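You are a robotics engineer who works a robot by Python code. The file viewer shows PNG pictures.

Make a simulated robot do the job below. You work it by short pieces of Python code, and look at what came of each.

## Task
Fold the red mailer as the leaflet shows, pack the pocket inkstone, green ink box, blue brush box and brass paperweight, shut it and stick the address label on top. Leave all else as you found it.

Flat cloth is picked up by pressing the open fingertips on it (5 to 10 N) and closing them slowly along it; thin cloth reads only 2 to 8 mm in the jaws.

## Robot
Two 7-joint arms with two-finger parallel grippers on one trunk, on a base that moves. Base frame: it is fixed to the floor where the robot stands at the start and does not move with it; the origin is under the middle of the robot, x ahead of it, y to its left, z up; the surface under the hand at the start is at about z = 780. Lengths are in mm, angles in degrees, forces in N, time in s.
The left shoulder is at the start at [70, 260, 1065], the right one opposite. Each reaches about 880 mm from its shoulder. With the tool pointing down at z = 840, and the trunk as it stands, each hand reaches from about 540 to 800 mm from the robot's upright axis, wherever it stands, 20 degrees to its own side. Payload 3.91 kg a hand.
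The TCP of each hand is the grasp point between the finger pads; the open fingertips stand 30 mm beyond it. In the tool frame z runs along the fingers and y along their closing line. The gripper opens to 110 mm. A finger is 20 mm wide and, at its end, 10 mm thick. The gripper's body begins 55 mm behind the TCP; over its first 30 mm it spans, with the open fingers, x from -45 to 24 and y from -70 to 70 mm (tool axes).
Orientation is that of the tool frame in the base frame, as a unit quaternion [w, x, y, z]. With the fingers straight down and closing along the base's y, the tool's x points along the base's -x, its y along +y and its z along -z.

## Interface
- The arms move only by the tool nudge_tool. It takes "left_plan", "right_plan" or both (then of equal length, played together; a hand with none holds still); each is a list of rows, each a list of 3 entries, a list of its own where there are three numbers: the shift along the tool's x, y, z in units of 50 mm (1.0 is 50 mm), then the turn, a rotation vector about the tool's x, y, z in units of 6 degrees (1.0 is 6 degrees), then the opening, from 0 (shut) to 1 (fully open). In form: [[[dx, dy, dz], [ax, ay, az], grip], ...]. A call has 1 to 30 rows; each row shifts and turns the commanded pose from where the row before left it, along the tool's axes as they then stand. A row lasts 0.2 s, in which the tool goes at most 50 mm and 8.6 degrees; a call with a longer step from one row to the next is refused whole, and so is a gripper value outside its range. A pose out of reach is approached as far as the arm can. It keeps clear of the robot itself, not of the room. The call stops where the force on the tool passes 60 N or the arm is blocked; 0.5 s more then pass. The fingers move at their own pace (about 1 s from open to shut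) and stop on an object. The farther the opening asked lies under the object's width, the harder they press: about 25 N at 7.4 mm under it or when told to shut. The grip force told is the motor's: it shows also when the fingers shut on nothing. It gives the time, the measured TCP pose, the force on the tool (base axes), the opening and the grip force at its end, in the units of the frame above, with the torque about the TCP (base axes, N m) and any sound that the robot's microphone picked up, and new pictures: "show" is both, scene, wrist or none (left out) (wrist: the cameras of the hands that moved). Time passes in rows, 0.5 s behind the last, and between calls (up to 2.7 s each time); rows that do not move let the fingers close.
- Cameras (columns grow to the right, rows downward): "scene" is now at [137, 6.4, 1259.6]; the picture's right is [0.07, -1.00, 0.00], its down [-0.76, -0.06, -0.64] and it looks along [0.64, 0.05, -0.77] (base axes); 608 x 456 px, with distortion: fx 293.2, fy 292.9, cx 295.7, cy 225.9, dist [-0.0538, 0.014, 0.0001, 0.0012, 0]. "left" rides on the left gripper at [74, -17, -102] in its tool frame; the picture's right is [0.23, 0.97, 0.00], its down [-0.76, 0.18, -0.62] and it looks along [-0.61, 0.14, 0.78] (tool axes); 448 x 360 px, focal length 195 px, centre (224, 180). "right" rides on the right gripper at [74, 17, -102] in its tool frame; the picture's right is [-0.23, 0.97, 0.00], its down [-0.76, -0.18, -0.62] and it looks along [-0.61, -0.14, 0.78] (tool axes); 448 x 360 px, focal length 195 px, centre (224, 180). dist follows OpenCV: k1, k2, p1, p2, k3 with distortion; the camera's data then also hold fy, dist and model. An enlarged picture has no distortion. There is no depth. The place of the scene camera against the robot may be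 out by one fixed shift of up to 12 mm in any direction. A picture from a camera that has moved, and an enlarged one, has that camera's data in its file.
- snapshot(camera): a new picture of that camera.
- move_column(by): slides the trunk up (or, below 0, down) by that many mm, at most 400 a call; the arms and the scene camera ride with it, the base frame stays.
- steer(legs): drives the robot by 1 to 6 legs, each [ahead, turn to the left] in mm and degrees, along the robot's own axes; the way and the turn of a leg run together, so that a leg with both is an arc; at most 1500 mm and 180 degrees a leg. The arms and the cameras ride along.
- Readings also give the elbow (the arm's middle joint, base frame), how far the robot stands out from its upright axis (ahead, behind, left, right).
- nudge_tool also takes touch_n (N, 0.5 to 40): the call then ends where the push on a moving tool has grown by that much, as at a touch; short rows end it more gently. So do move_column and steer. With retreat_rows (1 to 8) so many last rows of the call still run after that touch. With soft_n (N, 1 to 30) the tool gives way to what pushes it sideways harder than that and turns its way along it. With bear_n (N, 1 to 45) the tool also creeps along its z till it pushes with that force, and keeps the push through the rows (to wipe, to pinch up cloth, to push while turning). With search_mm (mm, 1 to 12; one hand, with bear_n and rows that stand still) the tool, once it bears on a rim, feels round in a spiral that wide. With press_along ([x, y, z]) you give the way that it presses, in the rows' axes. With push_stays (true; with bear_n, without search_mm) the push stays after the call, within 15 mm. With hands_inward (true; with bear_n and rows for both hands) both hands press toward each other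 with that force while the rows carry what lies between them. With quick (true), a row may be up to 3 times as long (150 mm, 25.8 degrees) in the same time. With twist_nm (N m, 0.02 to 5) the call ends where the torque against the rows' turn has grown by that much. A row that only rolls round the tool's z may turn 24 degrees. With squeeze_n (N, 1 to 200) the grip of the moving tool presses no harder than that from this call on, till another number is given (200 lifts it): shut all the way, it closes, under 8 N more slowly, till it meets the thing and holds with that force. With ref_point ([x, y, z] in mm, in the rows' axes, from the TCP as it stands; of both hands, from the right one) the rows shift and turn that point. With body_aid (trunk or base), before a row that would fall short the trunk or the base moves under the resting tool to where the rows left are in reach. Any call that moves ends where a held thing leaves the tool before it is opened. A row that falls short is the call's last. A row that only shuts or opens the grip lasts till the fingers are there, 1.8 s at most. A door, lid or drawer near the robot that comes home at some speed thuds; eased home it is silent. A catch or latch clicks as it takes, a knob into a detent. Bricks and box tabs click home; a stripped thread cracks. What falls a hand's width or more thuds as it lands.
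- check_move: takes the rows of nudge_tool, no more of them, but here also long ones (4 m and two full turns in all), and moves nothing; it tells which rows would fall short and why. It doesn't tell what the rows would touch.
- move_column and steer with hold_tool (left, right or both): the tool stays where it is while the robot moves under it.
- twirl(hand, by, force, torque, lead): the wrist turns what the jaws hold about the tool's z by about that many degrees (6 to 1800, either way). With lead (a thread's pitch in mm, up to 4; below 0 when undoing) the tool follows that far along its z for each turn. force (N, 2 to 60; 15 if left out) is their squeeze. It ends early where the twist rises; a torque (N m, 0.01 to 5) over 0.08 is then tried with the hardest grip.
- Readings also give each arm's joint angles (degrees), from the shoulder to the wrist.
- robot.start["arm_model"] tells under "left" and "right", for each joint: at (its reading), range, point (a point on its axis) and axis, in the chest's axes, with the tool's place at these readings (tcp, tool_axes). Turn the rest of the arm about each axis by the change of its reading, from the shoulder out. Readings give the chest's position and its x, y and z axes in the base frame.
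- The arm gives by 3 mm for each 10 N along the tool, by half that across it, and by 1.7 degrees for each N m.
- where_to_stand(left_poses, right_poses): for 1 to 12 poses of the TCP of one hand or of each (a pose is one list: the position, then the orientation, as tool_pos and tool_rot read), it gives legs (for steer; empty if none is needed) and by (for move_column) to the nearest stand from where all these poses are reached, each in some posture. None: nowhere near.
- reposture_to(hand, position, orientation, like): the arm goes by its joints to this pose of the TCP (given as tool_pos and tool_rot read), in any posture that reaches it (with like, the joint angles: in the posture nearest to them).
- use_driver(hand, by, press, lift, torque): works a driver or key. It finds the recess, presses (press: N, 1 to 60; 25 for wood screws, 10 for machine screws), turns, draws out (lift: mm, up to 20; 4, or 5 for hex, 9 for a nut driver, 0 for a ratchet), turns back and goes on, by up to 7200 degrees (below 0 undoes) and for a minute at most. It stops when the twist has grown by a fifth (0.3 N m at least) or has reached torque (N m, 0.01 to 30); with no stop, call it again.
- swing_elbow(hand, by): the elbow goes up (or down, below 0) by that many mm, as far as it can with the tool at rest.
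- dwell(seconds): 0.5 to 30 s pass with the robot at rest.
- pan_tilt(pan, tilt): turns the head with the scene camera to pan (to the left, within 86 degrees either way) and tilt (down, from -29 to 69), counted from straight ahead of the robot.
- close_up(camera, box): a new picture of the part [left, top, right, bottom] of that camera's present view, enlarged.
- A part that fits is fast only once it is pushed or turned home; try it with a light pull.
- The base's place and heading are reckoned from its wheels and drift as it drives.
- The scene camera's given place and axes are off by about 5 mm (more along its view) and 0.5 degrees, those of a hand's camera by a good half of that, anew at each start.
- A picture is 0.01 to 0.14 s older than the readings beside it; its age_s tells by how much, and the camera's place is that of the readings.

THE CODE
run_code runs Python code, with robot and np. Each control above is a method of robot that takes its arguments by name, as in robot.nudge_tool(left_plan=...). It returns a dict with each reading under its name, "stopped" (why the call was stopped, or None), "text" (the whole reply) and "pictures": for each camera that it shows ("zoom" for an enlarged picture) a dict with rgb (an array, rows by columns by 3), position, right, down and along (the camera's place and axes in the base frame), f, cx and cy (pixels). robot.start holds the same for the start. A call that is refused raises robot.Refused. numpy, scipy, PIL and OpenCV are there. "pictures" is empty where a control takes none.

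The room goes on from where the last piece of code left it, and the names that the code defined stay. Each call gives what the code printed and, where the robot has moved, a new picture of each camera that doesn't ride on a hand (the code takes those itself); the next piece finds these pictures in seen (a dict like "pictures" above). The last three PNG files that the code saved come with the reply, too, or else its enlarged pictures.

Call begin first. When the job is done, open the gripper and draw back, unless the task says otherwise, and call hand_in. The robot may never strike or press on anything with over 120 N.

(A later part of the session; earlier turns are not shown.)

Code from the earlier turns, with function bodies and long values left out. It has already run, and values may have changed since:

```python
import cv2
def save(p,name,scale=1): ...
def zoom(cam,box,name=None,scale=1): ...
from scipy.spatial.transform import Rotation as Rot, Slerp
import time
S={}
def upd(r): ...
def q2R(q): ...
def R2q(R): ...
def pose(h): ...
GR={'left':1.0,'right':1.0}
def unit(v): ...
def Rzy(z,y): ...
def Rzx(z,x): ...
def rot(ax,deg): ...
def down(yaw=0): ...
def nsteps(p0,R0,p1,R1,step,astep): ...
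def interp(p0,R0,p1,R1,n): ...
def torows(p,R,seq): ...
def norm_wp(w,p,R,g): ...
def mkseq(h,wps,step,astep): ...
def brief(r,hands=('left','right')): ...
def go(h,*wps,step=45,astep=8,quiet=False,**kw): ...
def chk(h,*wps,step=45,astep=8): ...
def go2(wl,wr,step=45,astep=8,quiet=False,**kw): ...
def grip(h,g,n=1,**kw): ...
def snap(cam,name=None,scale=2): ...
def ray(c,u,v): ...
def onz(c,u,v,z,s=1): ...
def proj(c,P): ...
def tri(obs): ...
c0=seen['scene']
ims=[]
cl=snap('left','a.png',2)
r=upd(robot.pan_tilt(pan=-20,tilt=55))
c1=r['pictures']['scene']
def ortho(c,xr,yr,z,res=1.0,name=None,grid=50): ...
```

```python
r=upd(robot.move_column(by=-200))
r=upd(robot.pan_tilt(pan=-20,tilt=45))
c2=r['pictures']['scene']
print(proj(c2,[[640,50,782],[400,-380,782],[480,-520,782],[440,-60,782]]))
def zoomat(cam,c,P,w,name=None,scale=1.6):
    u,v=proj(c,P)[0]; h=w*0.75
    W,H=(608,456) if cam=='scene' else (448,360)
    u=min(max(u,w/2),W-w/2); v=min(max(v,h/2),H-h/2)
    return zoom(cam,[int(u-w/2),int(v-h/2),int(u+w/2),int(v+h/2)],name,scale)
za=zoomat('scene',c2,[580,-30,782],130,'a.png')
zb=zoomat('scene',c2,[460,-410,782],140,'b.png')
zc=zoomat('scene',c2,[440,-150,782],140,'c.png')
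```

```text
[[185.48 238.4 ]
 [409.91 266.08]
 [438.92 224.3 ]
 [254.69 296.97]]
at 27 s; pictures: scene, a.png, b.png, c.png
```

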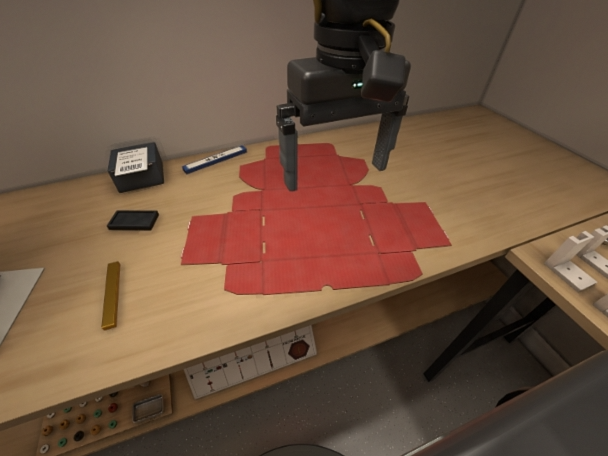

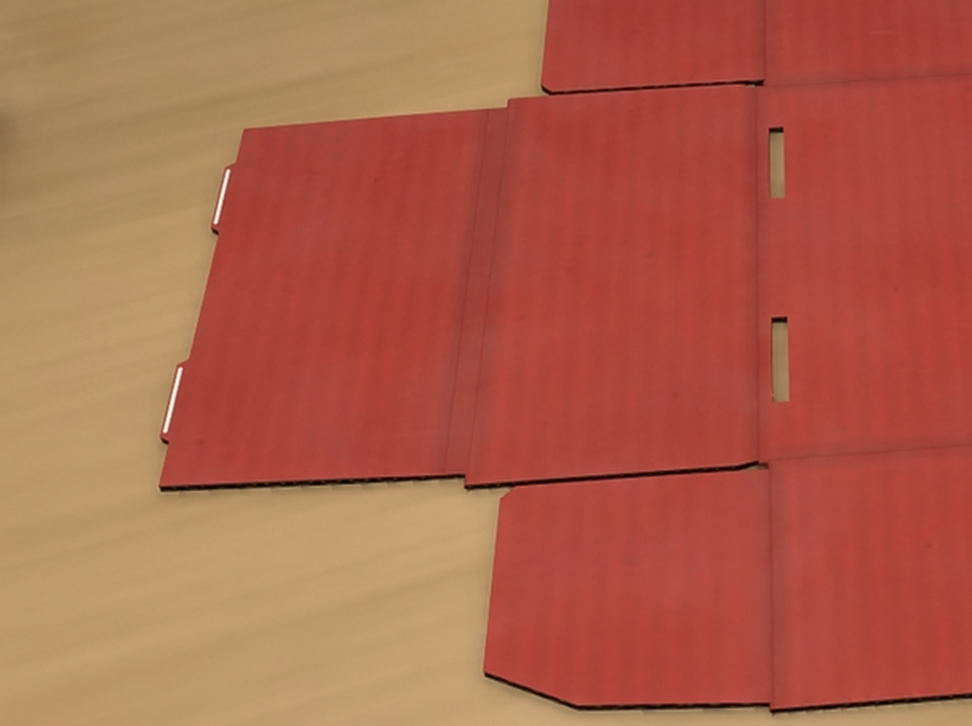

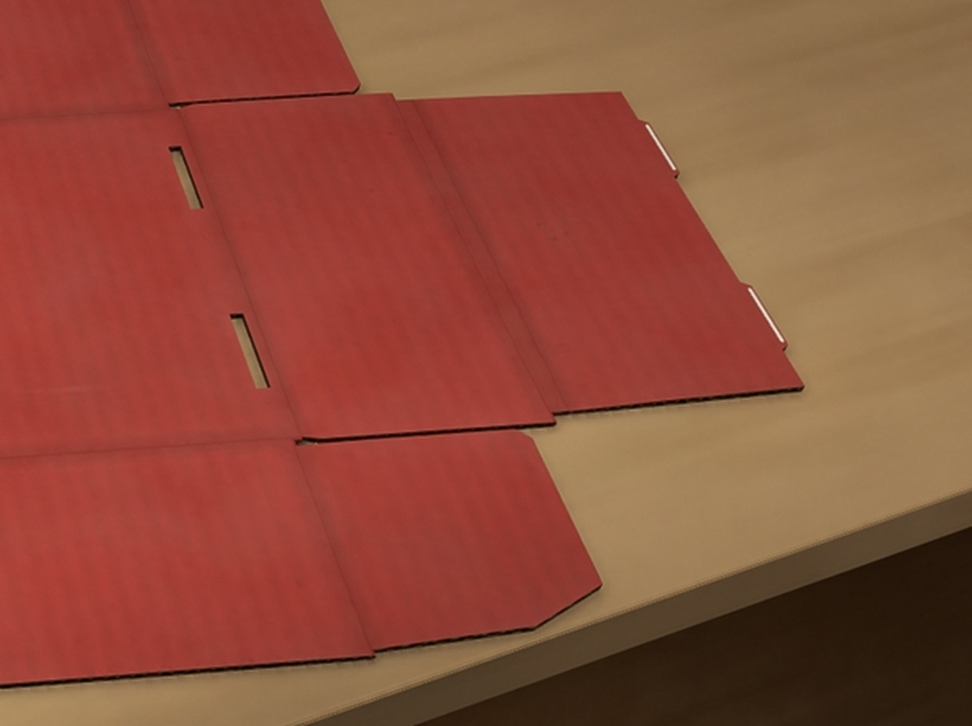

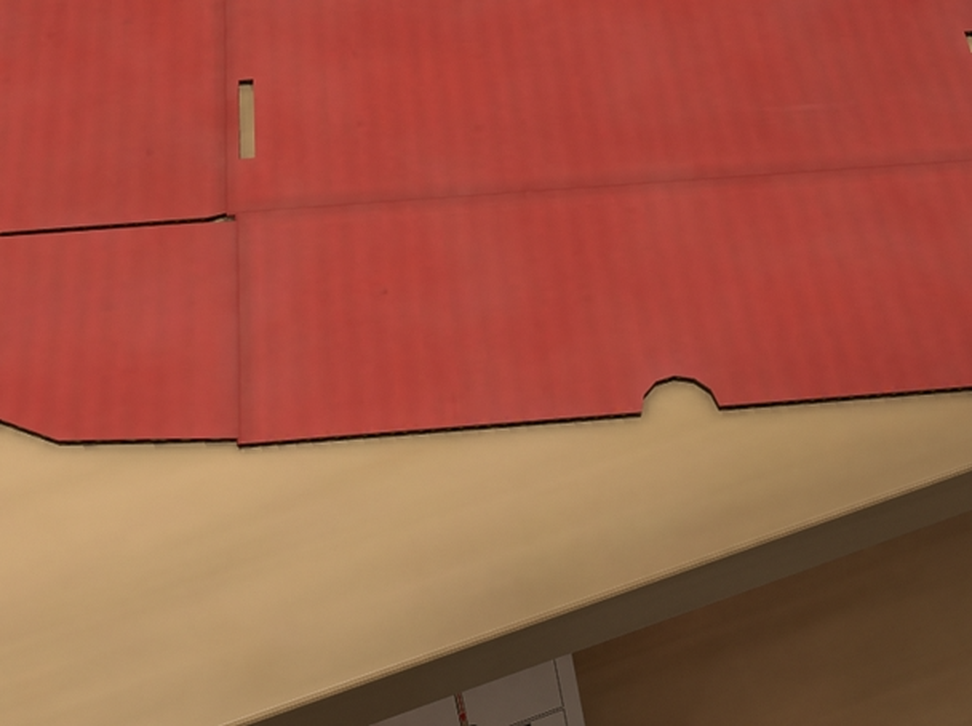

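```python
AM=robot.start['arm_model']
def rodr(a,t):
    K=np.array([[0,-a[2],a[1]],[a[2],0,-a[0]],[-a[1],a[0],0]]); return np.eye(3)+np.sin(t)*K+(1-np.cos(t))*K@K
AMn={h:dict(at=np.array(AM[h]['at']),rng=np.array(AM[h]['range']),pt=np.array(AM[h]['point']),ax=np.array([unit(a) for a in AM[h]['axis']]),tcp=np.array(AM[h]['tcp']),R=np.array(AM[h]['tool_axes']).T) for h in AM}
def fk(h,q,full=False):
    m=AMn[h]; R=np.eye(3); t=np.zeros(3); P=[];A=[]
    for i in range(7):
        P.append(R@m['pt'][i]+t); A.append(R@m['ax'][i])
        Ri=rodr(m['ax'][i],np.radians(q[i]-m['at'][i])); ti=m['pt'][i]-Ri@m['pt'][i]
        t=R@ti+t; R=R@Ri
    p=R@m['tcp']+t; Rt=R@m['R']
    return (p,Rt,np.array(P),np.array(A)) if full else (p,Rt)
def chest(): return np.array(S['chest position']),np.array(S['chest axes']).T
for h in AM:
    cp,cR=chest(); p,R=fk(h,S[h+'_joint angles']); print(cR@p+cp,pose(h)[0])
def ik(h,p,R,q0,ch=None,iters=60,margin=3,center=0.0):
    cp,cR=ch if ch is not None else chest()
    pt=cR.T@(np.array(p,float)-cp); Rt=cR.T@R; m=AMn[h]
    lo=m['rng'][:,0]+margin; hi=m['rng'][:,1]-margin; q=np.clip(np.array(q0,float),lo,hi)
    mid=(lo+hi)/2; half=(hi-lo)/2
    for it in range(iters):
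        pp,RR,P,A=fk(h,q,True)
        e=np.r_[(pt-pp)/300,Rot.from_matrix(Rt@RR.T).as_rotvec()]
        if np.linalg.norm(e)<1e-3 and (center==0 or it>iters-15): break
        J=np.vstack([np.cross(A,pp-P).T/300,A.T]); W=np.ones(7)
        for k in range(3):
            Jw=J*W; Ji=Jw.T@np.linalg.inv(Jw@Jw.T+1e-3*np.eye(6)); dq=np.degrees(Ji@e)
            if center and it<iters-15:
                g=-((q-mid)/half)**5*center*W; dq+=g-Ji@(Jw@g)
            bad=((q<=lo+1e-6)&(dq<0))|((q>=hi-1e-6)&(dq>0))
            if not (bad&(W>0)).any(): break
            W[bad]=0
        dq*=W; s=np.abs(dq).max()
        if s>20: dq*=20/s
        q=np.clip(q+dq,lo,hi)
    pp,RR=fk(h,q)
    return q,np.linalg.norm(pt-pp),np.degrees(np.linalg.norm(Rot.from_matrix(Rt@RR.T).as_rotvec()))
rng=np.random.default_rng(0)
def iks(h,p,R,ch=None,n=10,center=6):
    m=AMn[h]; out=[]
    for i in range(n):
        q0=m['rng'][:,0]+(m['rng'][:,1]-m['rng'][:,0])*(0.15+0.7*rng.random(7))
        q,e,a=ik(h,p,R,q0,ch,center=center)
        if e<1.5 and a<0.7:
            mg=np.min(np.minimum(q-m['rng'][:,0],m['rng'][:,1]-q))
            if not any(np.abs(q-o[1]).max()<20 for o in out): out.append((mg,q))
    return sorted(out,key=lambda o:-o[0])
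t0=time.time()
for cz in (965,1065,1165,1265,1365):
    ch=(np.array([0,0,cz]),np.eye(3))
    for x in (400,500,600,700):
        o=iks('right',[x,-100,830],down(0),ch,n=6)
        print(cz,x,[(int(a),np.round(b).astype(int).tolist()) for a,b in o[:3]])
print(time.time()-t0)
s=1.6
pts=dict(LinF=(za,161,486),LinB=(za,244,129),LoutF=(za,465,485),LoutB=(za,508,100),LbaseF=(za,758,463),LbaseB=(za,757,86),Lear1=(za,485,673),Lear2=(za,578,706),Lear3=(za,771,708),Lear4=(za,770,467),Ls1=(za,776,128),Ls2=(za,778,198),Ls3=(za,779,318),Ls4=(za,781,401),
 RinF=(zb,804,386),RinB=(zb,622,92),RoutF=(zb,556,423),RoutB=(zb,393,93),RbaseF=(zb,303,437),RbaseB=(zb,179,108),Rear1=(zb,602,586),Rear2=(zb,535,627),Rear3=(zb,375,655),Rear4=(zb,296,441))
PT={k:onz(c,u,v,783,s) for k,(c,u,v) in pts.items()}
O=(PT['LbaseF']+PT['LbaseB']+PT['RbaseF']+PT['RbaseB'])/4
vv=unit(PT['LbaseF']+PT['LbaseB']-PT['RbaseF']-PT['RbaseB']); uu=np.cross(vv,[0,0,1]); print(O,np.degrees(np.arctan2(uu[1],uu[0])))
for k in PT: print(k,np.round([(PT[k]-O)@uu,(PT[k]-O)@vv],1))
```

```text
[ 625.95  364.41 1054.38] [ 627.8  364.2 1053.5]
[ 397.46 -185.82 1081.12] [ 399.2 -186.  1081.3]
965 400 []
965 500 [(3, [139, 1, -144, 106, -29, 35, -169])]
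965 600 []
965 700 [(4, [88, -10, 18, 12, -63, -111, 71]), (4, [89, -19, -17, 10, 63, -109, -42])]
1065 400 []
1065 500 []
1065 600 [(9, [103, 6, -112, 73, -74, 19, 156])]
1065 700 [(3, [69, -14, -22, 37, 47, -112, -25])]
1165 400 [(8, [99, 10, -119, 120, -62, -5, -164])]
1165 500 []
1165 600 []
1165 700 [(14, [68, -9, -4, 21, -47, -89, 56]), (10, [58, -12, -8, 41, 4, -100, 11])]
1265 400 []
1265 500 [(9, [76, 12, -102, 85, -74, -13, 162])]
1265 600 [(11, [35, -9, -20, 67, 20, -104, 2]), (10, [36, -12, -2, 65, -34, -104, 42]), (9, [75, 3, -96, 49, -75, -7, 136])]
1265 700 []
1365 400 [(12, [8, 3, -41, 96, 37, -103, 4])]
1365 500 [(15, [21, -8, -7, 73, -50, -96, 59]), (12, [59, 10, -89, 66, -72, -26, 142])]
1365 600 [(19, [55, -4, -45, 22, -60, -51, 86]), (18, [44, -4, -22, 36, -48, -74, 65]), (16, [38, -7, -14, 45, -29, -82, 44])]
1365 700 []
6.653523921966553
[ 562.51 -236.94  783.  ] -14.831870550431185
LinF [-72.8 293.9]
LinB [ 74.2 294.2]
LoutF [-80.2 209.1]
LoutB [ 80.5 208.9]
LbaseF [-79.9 127.2]
LbaseB [ 79.9 126.3]
Lear1 [-142.6  198.5]
Lear2 [-154.8  173.9]
Lear3 [-159.9  124.4]
Lear4 [-81.7 123.8]
Ls1 [ 58.7 120.2]
Ls2 [ 26. 120.]
Ls3 [-25.3 120.4]
Ls4 [-57.8 120.3]
RinF [ -73.5 -294. ]
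RinB [  73.3 -294.8]
RoutF [ -81.3 -208.2]
RoutB [  80.6 -209. ]
RbaseF [ -79.5 -126.5]
RbaseB [  79.5 -126.9]
Rear1 [-143.3 -197.7]
Rear2 [-155.5 -172.6]
Rear3 [-160.6 -123.3]
Rear4 [ -80.9 -123.8]
at 27 s; pictures: none, as the robot has not moved
```

```python
def brodr(a,t):
    K=np.array([[0,-a[2],a[1]],[a[2],0,-a[0]],[-a[1],a[0],0]]); return np.eye(3)+np.sin(t)[:,None,None]*K+(1-np.cos(t))[:,None,None]*(K@K)
def bfk(h,Q):
    m=AMn[h]; N=len(Q); R=np.tile(np.eye(3),(N,1,1)); t=np.zeros((N,3)); P=np.zeros((N,7,3));A=np.zeros((N,7,3))
    for i in range(7):
        P[:,i]=R@m['pt'][i]+t; A[:,i]=R@m['ax'][i]
        Ri=brodr(m['ax'][i],np.radians(Q[:,i]-m['at'][i])); ti=m['pt'][i]-Ri@m['pt'][i]
        t=(R@ti[:,:,None])[:,:,0]+t; R=R@Ri
    return R@m['tcp']+t,R@m['R'],P,A
def bik(h,pt,Rt,Q,iters=40,margin=1,center=5,free7=False):
    m=AMn[h]; lo=m['rng'][:,0]+margin; hi=m['rng'][:,1]-margin
    lo=lo.copy();hi=hi.copy()
    if free7: lo[6]=-1e4;hi[6]=1e4
    Q=np.clip(Q,lo,hi)
    for it in range(iters):
        p,R,P,A=bfk(h,Q)
        e=np.concatenate([(pt-p)/300,Rot.from_matrix(Rt@R.transpose(0,2,1)).as_rotvec()],1)
        J=np.concatenate([np.cross(A,p[:,None]-P)/300,A],2).transpose(0,2,1); W=np.ones_like(Q)
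        for k in range(2):
            Jw=J*W[:,None,:]; Ji=Jw.transpose(0,2,1)@np.linalg.inv(Jw@Jw.transpose(0,2,1)+1e-3*np.eye(6)); dq=np.degrees((Ji@e[:,:,None])[:,:,0])
            if center and it<iters-6:
                g=(np.exp(-(Q-lo)/12)-np.exp(-(hi-Q)/12))*center*W; dq+=g-(Ji@(Jw@g[:,:,None]))[:,:,0]
            W[((Q<=lo+1e-6)&(dq<0))|((Q>=hi-1e-6)&(dq>0))]=0
        s=np.abs(dq).max(1,keepdims=True); Q=np.clip(Q+dq*np.minimum(1,25/np.maximum(s,1e-9)),lo,hi)
    p,R,P,A=bfk(h,Q)
    ep=np.linalg.norm(pt-p,axis=1); ea=np.degrees(np.linalg.norm(Rot.from_matrix(Rt@R.transpose(0,2,1)).as_rotvec(),axis=1))
    mg=np.minimum(Q-lo+margin,hi+margin-Q).min(1); mg[(ep>1.5)|(ea>0.7)]=-1
    return Q,mg,P
def seeds(h,n):
    m=AMn[h]; return m['rng'][:,0]+(m['rng'][:,1]-m['rng'][:,0])*(0.1+0.8*rng.random((n,7)))
def best(h,ps,Rs,n=16,free7=False):
    ps=np.repeat(np.array(ps,float),n,0); Rs=np.repeat(np.array(Rs),n,0)
    Q,mg,P=bik(h,ps,Rs,seeds(h,len(ps)),free7=free7)
    mg=mg.reshape(-1,n);Q=Q.reshape(-1,n,7); i=mg.argmax(1); return mg[np.arange(len(i)),i],Q[np.arange(len(i)),i]
t0=time.time()
xs=[350,400,450,500,550,600,650,700,750,800]
for dz in (-230,-330,-430,-530):
    print('tcp below shoulder',dz)
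    for nm,z in [('down',[0,0,-1]),('fwd20',[.34,0,-.94]),('fwd45',[.7,0,-.7]),('in30',[0,.5,-.87]),('in60',[0,.87,-.5]),('out30',[0,-.5,-.87]),('back20',[-.34,0,-.94])]:
        line=nm.ljust(7)
        for y in (-130,0):
            mg,Q=best('right',[[x,y,dz] for x in xs],[Rzx(z,[-1,0,0.01])]*len(xs),n=10,free7=True)
            line+=' '.join('%3d'%a for a in mg)+'  | '
        print(line)
print(time.time()-t0)
print(onz(c1,470,243,780),onz(c1,515,295,780))
```

```text
tcp below shoulder -230
down     5  15  19  21  20  19  18   1  -1  -1  |  13  20  21  19  16  13   3   1  -1  -1  | 
fwd20   -1   3  12  19  21  19  20  15  19  15  |   7  11  16  18  18  19   5   6   6  -1  | 
fwd45   -1  -1   1  10   8  19  20  29  29  33  |  -1  -1   1  -1  12  10  19  19  21  15  | 
in30     1  11  21  22  27  33  16  28  17  -1  |   9  19  24  25  25  22  29  19  -1  -1  | 
in60     6  15  26  36  47  46  38  30  -1  -1  |   8  18  27  38  46  46  42  31  -1  -1  | 
out30   -1  -1  12  12  -1   3  -1   5  -1  -1  |  -1  -1  -1  -1  -1  -1  -1  -1  -1  -1  | 
back20  18  23  -1  20  16   2  -1  -1  -1  -1  |  23  -1  19  15   7  -1  -1  -1  -1  -1  | 
tcp below shoulder -330
down    11  20  23  24  -1  15  14  12  -1  -1  |  16  17  19  -1  17  12   3  -1  -1  -1  | 
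fwd20    1   9  19  20   2  24  14  20  22  -1  |   3   9  14  14  18  14  15  11   5  -1  | 
fwd45   -1   4  11  19  24  29  28  38  39  26  |  -1  -1   7  10  20   1  26  25  16  10  | 
in30     8  18  22  37  39  31  29  27  -1  -1  |  17  24  33  33  38  33  14  15  -1  -1  | 
in60    17  25  35  41  43  35  42  29  -1  -1  |  20  27  37  29  50  44  38  22  -1  -1  | 
out30   -1  11  11   9   7   3   4   8  -1  -1  |  -1  -1  -1  -1  -1  -1  -1  -1  -1  -1  | 
back20  22  23  22  17  16   2   7  -1  -1  -1  |  21  20  18  14   5   3  -1  -1  -1  -1  | 
tcp below shoulder -430
down    21  23  20  22  25  19  14  14  -1  -1  |  14  17  19  18  14   7   3  -1  -1  -1  | 
fwd20   12  16  18  18  26  20  19  27  19  -1  |   6  11  14  16  18  17  17  10  -1  -1  | 
fwd45   14  19  25  32  41  48  45  41  34  24  |   6  13  18  26  33  31  28  22  15  -1  | 
in30    22  18  37  25  22  35  25  13  -1  -1  |  29  33  28  20  35  23  20  -1  -1  -1  | 
in60    32  39  49  56  49  50  30  -1  -1  -1  |  35  41  46  31  38  36  27  -1  -1  -1  | 
out30    9   9   8  -1   4   4  13  -1  -1  -1  |  -1  -1  -1  -1   3  -1  -1  -1  -1  -1  | 
back20  21  22  23  19  16   7  -1  -1  -1  -1  |  18  16  16   9   2  -1  -1  -1  -1  -1  | 
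tcp below shoulder -530
down    24  12  19  15  18  21  16  -1  -1  -1  |  18  19  17  16  11   6  -1  -1  -1  -1  | 
fwd20   27  22  29  31  29  32  31  12  -1  -1  |  24  27  26  24  23  19   3  -1  -1  -1  | 
fwd45   28  28  33  40  47  44  40  34  20  -1  |  16  26  20  30  29  26  21  10  -1  -1  | 
in30    27  24  32  40  39  22  16  -1  -1  -1  |  43  34  39  35  30  20  -1  -1  -1  -1  | 
in60    51  39  43  34  46  19  -1  -1  -1  -1  |  52  45  30  41  27  -1  -1  -1  -1  -1  | 
out30   -1   6   6   6  14  12  -1  -1  -1  -1  |  -1   1   6   5  -1  -1  -1  -1  -1  -1  | 
back20  22  20  15  10  12  -1  -1  -1  -1  -1  |  18  15   9   3  -1  -1  -1  -1  -1  -1  | 
9.224435091018677
[ 350.87 -616.31  780.  ] [ 187.95 -623.83  780.  ]
at 27 s; pictures: none, as the robot has not moved
```

```python
r=upd(robot.move_column(by=200))
r=upd(robot.steer(legs=[[0,-90],[240,0],[0,90]])); brief(r); print(S['robot x, y, heading'],S['chest position'],S['stands out'])
r=upd(robot.pan_tilt(pan=0,tilt=58))
c3=r['pictures']['scene']
ortho(c3,(330,1020),(-600,250),783,0.8,'b.png');
```

```text
t=40 stop=None
 left p=[ 628.7  124.  1251.9] z=[ 0. -0. -1.] y=[-0.32  0.95 -0.  ] F=[-0.3, -0.4, -0.4] gap=109.9 gf=0 J=[ 129   15 -147   51  -84   56  128]
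 right p=[ 398.8 -425.2 1280.4] z=[ 0.  0. -1.] y=[0. 1. 0.] F=[0.0, 0.1, -0.2] gap=109.9 gf=0 J=[ 167   13 -146  121  -30   51 -173]
[-0.2, -235.8, 0.1] [-0.6, -238.1, 1264.2] [676.0, 284.0, 434.0, 403.0]
at 41 s; pictures: scene, b.png
```

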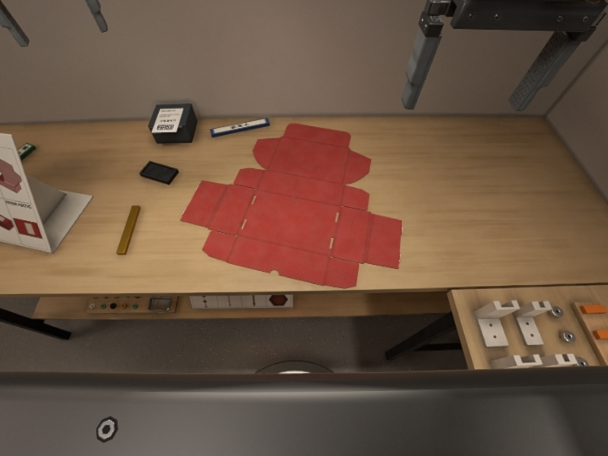

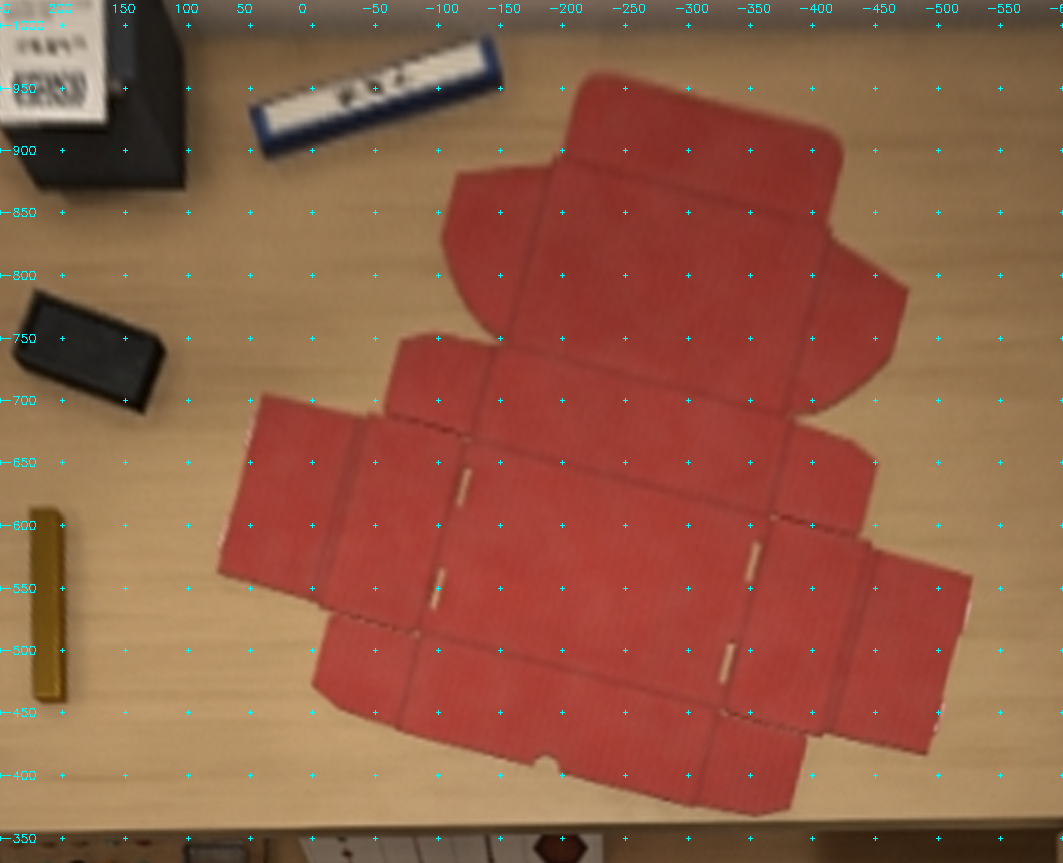

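```python
def sols(h,p,R,n=60,show=True):
    cp,cR=chest()
    Q,mg,P=bik(h,np.tile(cR.T@(np.array(p,float)-cp),(n,1)),np.tile(cR.T@R,(n,1,1)),seeds(h,n),iters=70,center=8)
    out=[]
    for i in np.argsort(-mg):
        if mg[i]>0 and not any(np.abs(Q[i]-o[1]).max()<25 for o in out): out.append((mg[i],Q[i],P[i]@cR.T+cp))
    if show:
        for o in out[:3]: print('   ',int(o[0]),np.round(o[1]).astype(int),'elbow',np.round(o[2][3]),'w5',np.round(o[2][4]))
    return out
for z in ([0,0,-1],[0,.5,-.87],[0,.87,-.5],[.5,0,-.87],[.4,.4,-.8]):
    for x in ([-1,0,0],[1,0,0],[0,-1,0.01],[0,1,0.01]):
        print(z,x); sols('right',[540,-330,830],Rzx(z,x),n=30)
```

```text
[0, 0, -1] [-1, 0, 0]
    15 [  80    8 -109   74  -68   -4  157] elbow [ 439. -521. 1187.] w5 [ 545. -332. 1097.]
    4 [  26   -9  -19   83    2 -110   19] elbow [ 257. -432.  942.] w5 [ 471. -353.  993.]
    3 [  28   -5  -30   82   27 -111    3] elbow [ 270. -450.  946.] w5 [ 468. -334.  992.]
[0, 0, -1] [1, 0, 0]
    24 [  85    6 -119   76  -60    1  -18] elbow [ 444. -510. 1213.] w5 [ 538. -329. 1097.]
    1 [  33   -3  -41   78   53 -114  167] elbow [ 291. -461.  960.] w5 [ 471. -314.  988.]
[0, 0, -1] [0, -1, 0.01]
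    23 [  84    6 -118   76  -61    1   71] elbow [ 444. -511. 1210.] w5 [ 539. -330. 1097.]
    4 [  25  -10  -14   83   -8 -110  -65] elbow [ 255. -425.  942.] w5 [ 474. -360.  993.]
    4 [  27   -6  -26   83   19 -111  -82] elbow [ 264. -444.  944.] w5 [ 468. -340.  993.]
[0, 0, -1] [0, 1, 0.01]
    24 [  85    6 -119   76  -60    2 -108] elbow [ 444. -510. 1214.] w5 [ 538. -329. 1097.]
    4 [  26   -9  -17   83   -1 -110  110] elbow [ 256. -430.  942.] w5 [ 472. -355.  993.]
    3 [  28   -5  -30   82   28 -111   92] elbow [ 270. -450.  947.] w5 [ 468. -333.  992.]
[0, 0.5, -0.87] [-1, 0, 0]
    31 [ 67  26 -90  81 -53   0 139] elbow [ 394. -635. 1125.] w5 [ 540. -463. 1062.]
    5 [  25  -18    3   83   39 -110  -32] elbow [ 248. -384.  950.] w5 [ 478. -378.  991.]
    1 [  91  -22  146   79   61   -4 -150] elbow [ 426. -374. 1244.] w5 [ 546. -461. 1063.]
[0, 0.5, -0.87] [1, 0, 0]
    41 [  74   25 -104   82  -43    5  -35] elbow [ 406. -632. 1157.] w5 [ 535. -460. 1064.]
    4 [  25  -18    3   83   40 -110  147] elbow [ 249. -385.  950.] w5 [ 479. -377.  991.]
    1 [ 91 -22 146  79  61  -4  30] elbow [ 426. -374. 1244.] w5 [ 546. -461. 1063.]
[0, 0.5, -0.87] [0, -1, 0.01]
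    41 [  74   25 -105   83  -42    5   56] elbow [ 408. -632. 1160.] w5 [ 534. -459. 1064.]
    4 [  25  -18    2   83   41 -110 -124] elbow [ 249. -386.  950.] w5 [ 480. -376.  992.]
    1 [ 91 -22 146  79  61  -4 120] elbow [ 426. -374. 1244.] w5 [ 546. -461. 1063.]
[0, 0.5, -0.87] [0, 1, 0.01]
    39 [  76   25 -108   83  -40    6 -123] elbow [ 410. -630. 1167.] w5 [ 533. -459. 1064.]
    5 [  25  -18    3   83   39 -110   57] elbow [ 248. -384.  950.] w5 [ 479. -377.  991.]
    1 [ 91 -22 146  79  61  -4 -60] elbow [ 426. -374. 1244.] w5 [ 546. -461. 1063.]
[0, 0.87, -0.5] [-1, 0, 0]
    47 [ 54  31 -82  73 -36  26 125] elbow [ 345. -670. 1070.] w5 [ 521. -541.  983.]
[0, 0.87, -0.5] [1, 0, 0]
    54 [ 57  32 -89  74 -30  27 -51] elbow [ 352. -673. 1082.] w5 [ 518. -541.  983.]
    32 [  68   31 -115   76   -5   30  -35] elbow [ 379. -668. 1126.] w5 [ 508. -541.  977.]
    31 [ 47  28 -63  70 -53  20 -66] elbow [ 330. -655. 1038.] w5 [ 530. -546.  982.]
[0, 0.87, -0.5] [0, -1, 0.01]
    53 [ 59  32 -93  75 -25  28  42] elbow [ 357. -674. 1091.] w5 [ 515. -540.  982.]
    33 [ 48  29 -65  70 -50  21  25] elbow [ 332. -657. 1043.] w5 [ 528. -545.  982.]
[0, 0.87, -0.5] [0, 1, 0.01]
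    34 [  67   31 -112   76   -7   30 -126] elbow [ 376. -669. 1122.] w5 [ 509. -541.  978.]
    28 [  56   32  -85   74  -33   27 -143] elbow [ 349. -672. 1076.] w5 [ 519. -541.  983.]
[0.5, 0, -0.87] [-1, 0, 0]
    28 [ 22   6 -50  97  46 -87   4] elbow [ 229. -513.  921.] w5 [ 376. -335.  960.]
    27 [ 23   7 -32  98 -44 -87  76] elbow [ 238. -528.  926.] w5 [ 427. -405.  989.]
    27 [ 21   8 -43 100  12 -87  31] elbow [ 222. -530.  919.] w5 [ 386. -370.  965.]
[0.5, 0, -0.87] [1, 0, 0]
    28 [ 23   7 -32  97 -49 -87 -99] elbow [ 242. -527.  928.] w5 [ 433. -406.  992.]
    27 [  21    8  -36   99  -22  -87 -122] elbow [ 226. -532.  921.] w5 [ 408. -396.  978.]
    23 [  78   11 -113   95  -61  -44   -9] elbow [ 433. -547. 1171.] w5 [ 464. -339. 1069.]
[0.5, 0, -0.87] [0, -1, 0.01]
    27 [ 23   7 -32  98 -42 -87 -16] elbow [ 237. -528.  925.] w5 [ 425. -405.  988.]
    27 [ 22   7 -49  98  37 -87 -79] elbow [ 227. -520.  920.] w5 [ 378. -345.  960.]
    25 [  79   11 -116   96  -59  -43   82] elbow [ 435. -542. 1180.] w5 [ 463. -337. 1070.]
[0.5, 0, -0.87] [0, 1, 0.01]
    28 [ 22   6 -50  97  46 -87  94] elbow [ 229. -513.  921.] w5 [ 376. -335.  960.]
    27 [ 21   8 -44 100  15 -87 119] elbow [ 222. -530.  919.] w5 [ 385. -368.  964.]
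    27 [ 21   8 -38 100 -11 -87 140] elbow [ 223. -533.  919.] w5 [ 400. -389.  973.]
[0.4, 0.4, -0.8] [-1, 0, 0]
    37 [ 54  31 -80  98 -42 -35 135] elbow [ 347. -666. 1070.] w5 [ 465. -467. 1034.]
    26 [ 37  25 -50  96 -57 -44 121] elbow [ 296. -637.  995.] w5 [ 465. -476. 1021.]
    1 [ 17 -21  24  94 -71 -83  55] elbow [ 201. -374.  931.] w5 [ 418. -459.  948.]
[0.4, 0.4, -0.8] [1, 0, 0]
    44 [  68   30 -102   99  -31  -31  -35] elbow [ 382. -662. 1127.] w5 [ 465. -461. 1041.]
    37 [ 50  30 -73  98 -46 -37 -49] elbow [ 334. -663. 1050.] w5 [ 465. -470. 1031.]
    22 [ 33  22 -42  96 -61 -47 -63] elbow [ 282. -621.  976.] w5 [ 464. -479. 1015.]
[0.4, 0.4, -0.8] [0, -1, 0.01]
    44 [ 57  31 -85  98 -40 -34  35] elbow [ 355. -667. 1082.] w5 [ 465. -466. 1036.]
    31 [ 42  27 -59  97 -53 -41  23] elbow [ 311. -650. 1015.] w5 [ 465. -474. 1025.]
    2 [ 17 -21  24  94 -72 -83 -46] elbow [ 202. -376.  931.] w5 [ 419. -461.  949.]
[0.4, 0.4, -0.8] [0, 1, 0.01]
    35 [  73   28 -111   99  -26  -29 -132] elbow [ 396. -654. 1152.] w5 [ 465. -459. 1043.]
    26 [  55   31  -82   98  -41  -35 -146] elbow [ 350. -667. 1074.] w5 [ 465. -467. 1035.]
    4 [ 18 -16  19  93 -79 -80 147] elbow [ 210. -402.  925.] w5 [ 431. -472.  955.]
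at 41 s; pictures: none, as the robot has not moved
```

```python
TZ=780.0
def setbox(x,y,yaw):
    global BO,BR
    BO=np.array([x,y,TZ]); BR=rot([0,0,1],yaw)
def B(u,v,w): return BO+BR@np.array([u,v,w],float)
def Bi(P): return BR.T@(np.array(P)-BO)
def BRz(z,x): return BR@Rzx(z,x)
def T(tip,R,g=None,off=(0,0,30)): return (np.array(tip,float)-R@np.array(off,float),R,g)
def tip(h,off=(0,0,30)):
    p,R=pose(h); return p+R@np.array(off,float)
def repo(h,w,like=None,pick=0):
    p,R=w[0],w[1]
    if like is None:
        o=[s for s in sols(h,p,R,show=False) if s[1][2]<-55]
        like=o[pick][1]
    r=upd(robot.reposture_to(hand=h,position=[float(a) for a in p],orientation=R2q(R),like=[float(a) for a in like])); brief(r,(h,)); return r
setbox(560,-227,-14.7)
RL=BRz([0,-.34,-.94],[1,0,0]); RR=BRz([0,.34,-.94],[1,0,0])
sols('left',*T(B(10,60,150),RL)[:2]); sols('right',*T(B(-100,-100,150),RR)[:2])
go2([(None,None,0)],[(None,None,0)],quiet=True)
repo('right',T(B(-60,-140,200),RR))
repo('left',T(B(10,70,150),RL))
```

```text
31 [  96   14 -115   77  -52   23  -36] elbow [ 444.   86. 1289.] w5 [ 582.  -86. 1210.]
    23 [  93   23 -107  120  -55  -12   18] elbow [ 427. -620. 1275.] w5 [ 429. -395. 1210.]
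t=46 stop=None
 right p=[ 465.  -358.1 1007.3] z=[ 0.08  0.33 -0.94] y=[-0.24 -0.91 -0.34] F=[-0.4, -1.1, -0.3] gap=0.0 gf=20 J=[ 100   31 -106  120  -57   -2   12]
t=50 stop=None
 left p=[ 590.3 -152.4  960.3] z=[-0.08 -0.33 -0.94] y=[-0.24 -0.91  0.34] F=[0.1, -0.6, -0.5] gap=0.0 gf=20 J=[  96   15 -115   77  -53   24  -37]
at 50 s; pictures: scene
```

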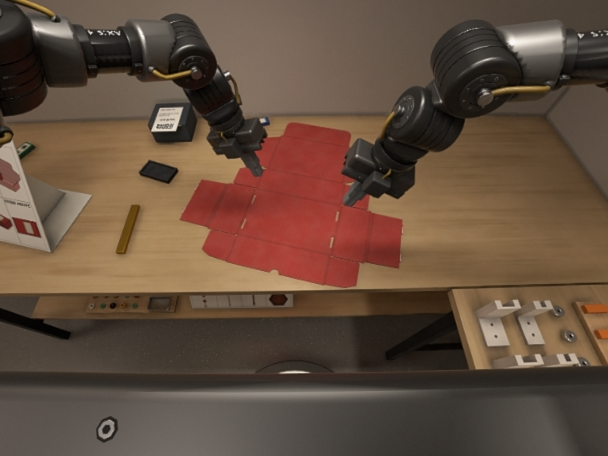

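```python
RV=BRz([0,0,-1],[1,0,0])
go('left',T(B(10,60,15),RV))
r=go('left',T(B(10,60,-5),RV),step=3,touch_n=3); print('board',tip('left'))
go('left',T(B(10,70,25),RL))
chk('right',T(B(-183,-35,100),RV),T(B(-183,-35,15),RV))
go('right',T(B(-183,-35,100),RV),T(B(-183,-35,15),RV))
r=go('right',T(B(-183,-35,-6),RV),step=3,touch_n=3); print('table',tip('right'))
cr=snap('right','a.png'); cl=snap('left','b.png')
```

```text
t=52 stop=None
 left p=[ 584.6 -171.2  823.2] z=[-0. -0. -1.] y=[-0.26 -0.97  0.  ] F=[0.7, 0.0, 0.2] gap=0.0 gf=19 J=[  85   -2 -126   60  -56   12  -37]
  left joints allow a turn about the tool's z of: [150.0, -230.0]
t=54 stop=stopped in row 6 (left hand): the force on the tool changed by as much as was asked; the commanded pose now lies on the row's line, as far along as the tool got
 left p=[ 583.3 -172.4  813.5] z=[-0.01 -0.   -1.  ] y=[-0.26 -0.97  0.  ] F=[0.9, -0.4, 1.0] gap=0.0 gf=20 J=[  84   -3 -126   59  -55   12  -37]
  left joints allow a turn about the tool's z of: [150.0, -240.0] | stopped in row 6 (left hand): the force on the tool changed by as much as was asked; the commanded pose now lies on the row's line, as far along as the tool got
board [ 583.11 -172.5   783.5 ]
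t=55 stop=None
 left p=[ 589.  -150.   833.9] z=[-0.08 -0.33 -0.94] y=[-0.23 -0.91  0.34] F=[-0.2, 0.1, 0.6] gap=0.0 gf=19 J=[  83   12 -119   65  -46   20  -44]
  left joints allow a turn about the tool's z of: [150.0, -250.0]
every row is in reach
t=57 stop=None
 right p=[ 372.1 -216.8  825.1] z=[ 0. -0. -1.] y=[-0.25 -0.97  0.  ] F=[-0.5, -0.5, -0.2] gap=0.0 gf=20 J=[  83   -9 -118   98  -64  -11   31]
  right joints allow a turn about the tool's z of: [140.0, -210.0]
t=59 stop=stopped in row 8 (right hand): the force on the tool changed by as much as was asked; the commanded pose now lies on the row's line, as far along as the tool got
 right p=[ 374.7 -213.7  810.2] z=[ 0.    0.01 -1.  ] y=[-0.25 -0.97 -0.01] F=[-0.3, 0.8, 0.1] gap=0.0 gf=20 J=[  81   -9 -119   96  -63  -12   29]
  right joints allow a turn about the tool's z of: [150.0, -210.0] | stopped in row 8 (right hand): the force on the tool changed by as much as was asked; the commanded pose now lies on the row's line, as far along as the tool got
table [ 374.72 -213.52  780.2 ]
at 59 s; pictures: scene, a.png, b.png
```

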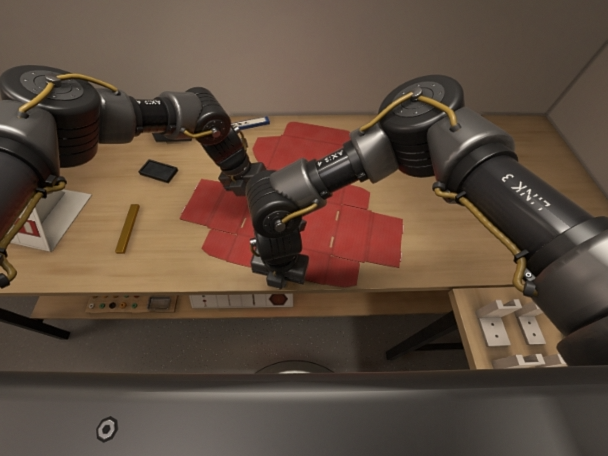

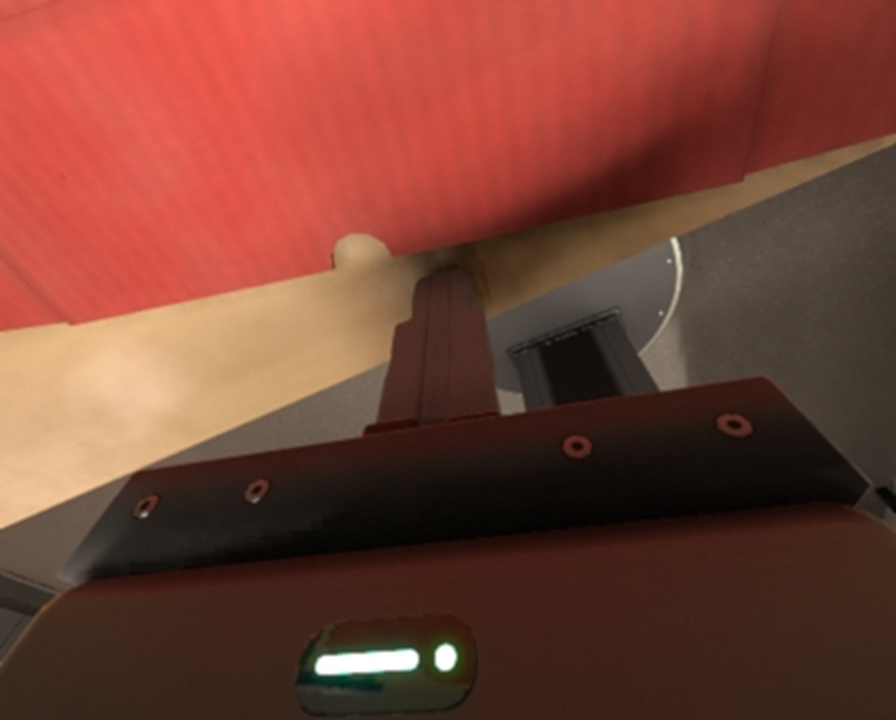

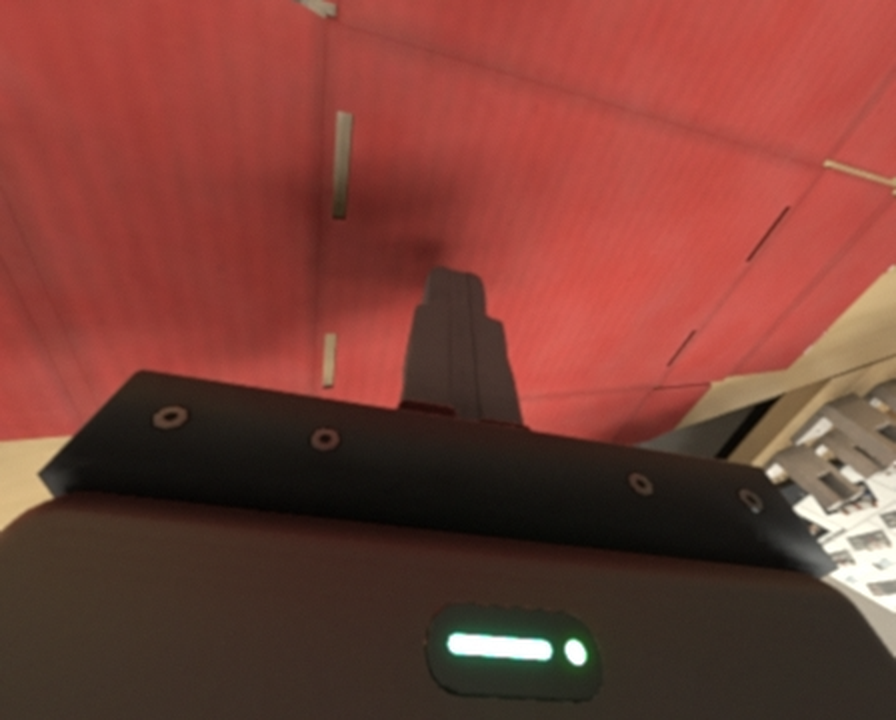

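```python
for n,(c,u,v) in dict(slotB_far=(cl,344,112),slotB_near=(cl,340,218),slotF_far=(cl,330,334),slotF_near=(cl,328,386),cornerLB=(cl,332,16),cornerRB=(cl,826,163),RslotB_far=(cl,789,207),RslotB_near=(cl,748,261),
   notchL=(cr,334,267),notchR=(cr,392,257),frontL=(cr,70,325),frontR=(cr,744,181)).items():
    print(n,Bi(onz(c,u,v,783.3,2)))
print(Bi(tip('right')))
go('left',T(B(10,70,25),RL)); print(pose('left')[0]-T(B(10,70,25),RL)[0])
grip('left',0,3); print(pose('left')[0]-T(B(10,70,25),RL)[0])
for i in range(3):
    go('left',T(B(10,70,25),RL),quiet=True); print(pose('left')[0]-T(B(10,70,25),RL)[0])
```

```text
slotB_far [ 59.75 112.77   3.3 ]
slotB_near [ 26.92 111.94   3.3 ]
slotF_far [-24.62 113.01   3.3 ]
slotF_near [-56.01 112.51   3.3 ]
cornerLB [ 81.25 117.36   3.3 ]
cornerRB [  82.32 -129.48    3.3 ]
RslotB_far [  59.22 -126.65    3.3 ]
RslotB_near [  26.78 -126.62    3.3 ]
notchL [-158.74    5.41    3.3 ]
notchR [-159.88  -16.17    3.3 ]
frontL [-157.9   119.11    3.3 ]
frontR [-161.04 -131.26    3.3 ]
[-182.63  -33.98    0.2 ]
t=60 stop=None
 left p=[ 590.1 -151.4  834.2] z=[-0.08 -0.32 -0.94] y=[-0.24 -0.91  0.34] F=[-0.3, -0.9, 0.3] gap=0.0 gf=20 J=[  84   11 -119   65  -46   20  -44]
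  left joints allow a turn about the tool's z of: [150.0, -250.0]
[0.07 0.56 0.99]
t=61 stop=None
 left p=[ 590.1 -151.5  834.1] z=[-0.08 -0.32 -0.94] y=[-0.24 -0.91  0.34] F=[0.4, -1.2, -0.6] gap=0.0 gf=19 J=[  84   11 -119   65  -46   20  -44]
  left joints allow a turn about the tool's z of: [150.0, -250.0]
[0.07 0.46 0.89]
[ 1.17  0.16 -0.21]
[-0.13 -0.34  0.19]
[ 0.17  0.06 -0.21]
at 62 s; pictures: scene
```

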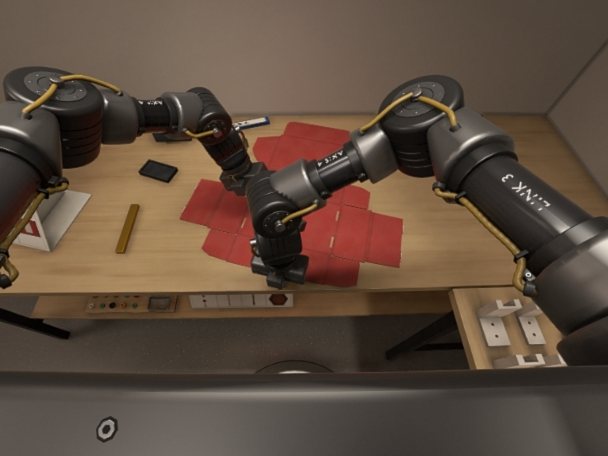

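```python
P=B(1,-6.5,0); setbox(P[0],P[1],-14.7)
Z0=[[0,0,0],[0,0,0],0]
def hold(h,n=15,along=(0,0,-1),rows=5):
    p,R=pose(h)
    r=upd(robot.nudge_tool(**{h+'_plan':[[[0,0,0],[0,0,0],GR[h]]]*rows},bear_n=n,press_along=[float(a) for a in R.T@unit(along)],push_stays=True)); brief(r,(h,)); return r
go('left',T(B(10,70,9),RL),quiet=True)
hold('left',18); print(Bi(tip('left')))
go('right',T(B(-178,-35,0.6),RV),quiet=True); print(Bi(tip('right')))
r=go('right',T(B(-164,-35,0.6),RV),step=2,touch_n=3); print(Bi(tip('right')))
cr=snap('right','a.png')
```

```text
t=64 stop=None
 left p=[ 590.6 -157.9  812.5] z=[-0.08 -0.33 -0.94] y=[-0.24 -0.91  0.34] F=[-1.0, 1.5, 18.4] gap=0.0 gf=20 J=[  81    9 -119   61  -44   21  -46]
  left joints allow a turn about the tool's z of: [140.0, -260.0]
[11.36 70.83  4.32]
[-176.16  -35.09    0.6 ]
t=67 stop=stopped in row 5 (right hand): the force on the tool changed by as much as was asked; the commanded pose now lies on the row's line, as far along as the tool got
 right p=[ 384.1 -222.8  811.6] z=[-0.   -0.01 -1.  ] y=[-0.26 -0.97  0.01] F=[0.3, -0.7, -0.2] gap=0.0 gf=19 J=[  81   -7 -119   96  -63  -11   27]
  right joints allow a turn about the tool's z of: [150.0, -210.0] | stopped in row 5 (right hand): the force on the tool changed by as much as was asked; the commanded pose now lies on the row's line, as far along as the tool got
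[-172.3   -34.27    1.6 ]
at 67 s; pictures: scene, a.png
```

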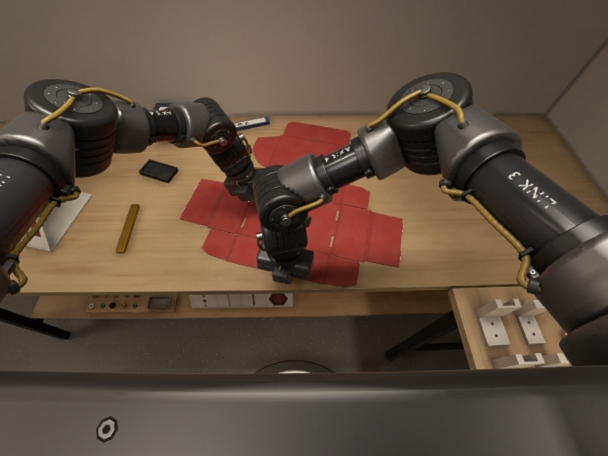

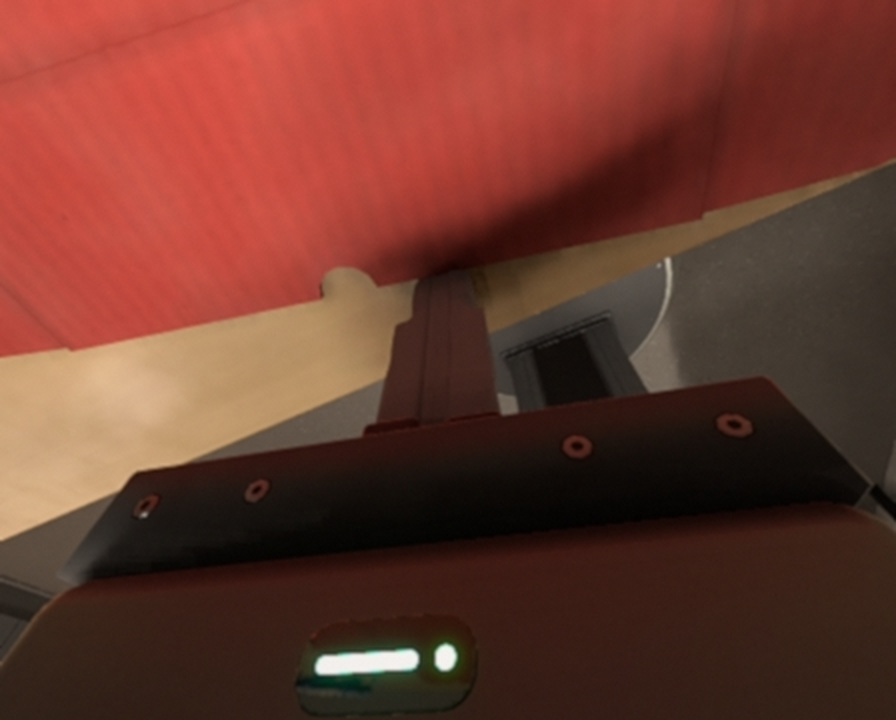

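```python
def bear(h,wps,n,along,step=3,astep=4,pre=0,post=0,**kw):
    p,R=pose(h); seq=[(p,R,GR[h])]*pre+mkseq(h,wps,step,astep); seq+=[seq[-1]]*post
    rows=torows(p,R,seq); assert len(rows)<=30,len(rows)
    r=upd(robot.nudge_tool(**{h+'_plan':rows},bear_n=n,press_along=[float(a) for a in R.T@unit(along)],**kw)); GR[h]=rows[-1][2]; brief(r,(h,)); print('  tip',Bi(tip(h))); return r
go('right',T(B(-172.3,-34.3,0.3),RV),quiet=True); print(Bi(tip('right')),S['right_wrist_force'])
p,R=pose('right')
bear('right',[(p+np.array([0,0,25.]),R)],5,BR@[1,0,0],step=1.5,pre=6,post=2)
print(S['left_wrist_force'])
cr=snap('right','a.png'); cl=snap('left','b.png')
```

```text
[-172.45  -35.11    0.3 ] [0.9, 1.1, 2.0]
t=73 stop=None
 right p=[ 408.6 -230.9  834.9] z=[ 0.01  0.   -1.  ] y=[-0.25 -0.97 -0.  ] F=[0.2, -0.3, 0.1] gap=0.0 gf=20 J=[  84   -5 -117   96  -64   -8   25]
  right joints allow a turn about the tool's z of: [150.0, -210.0]
  tip [-146.28  -35.61   24.9 ]
[-0.5, 0.9, 18.6]
at 73 s; pictures: scene, a.png, b.png
```

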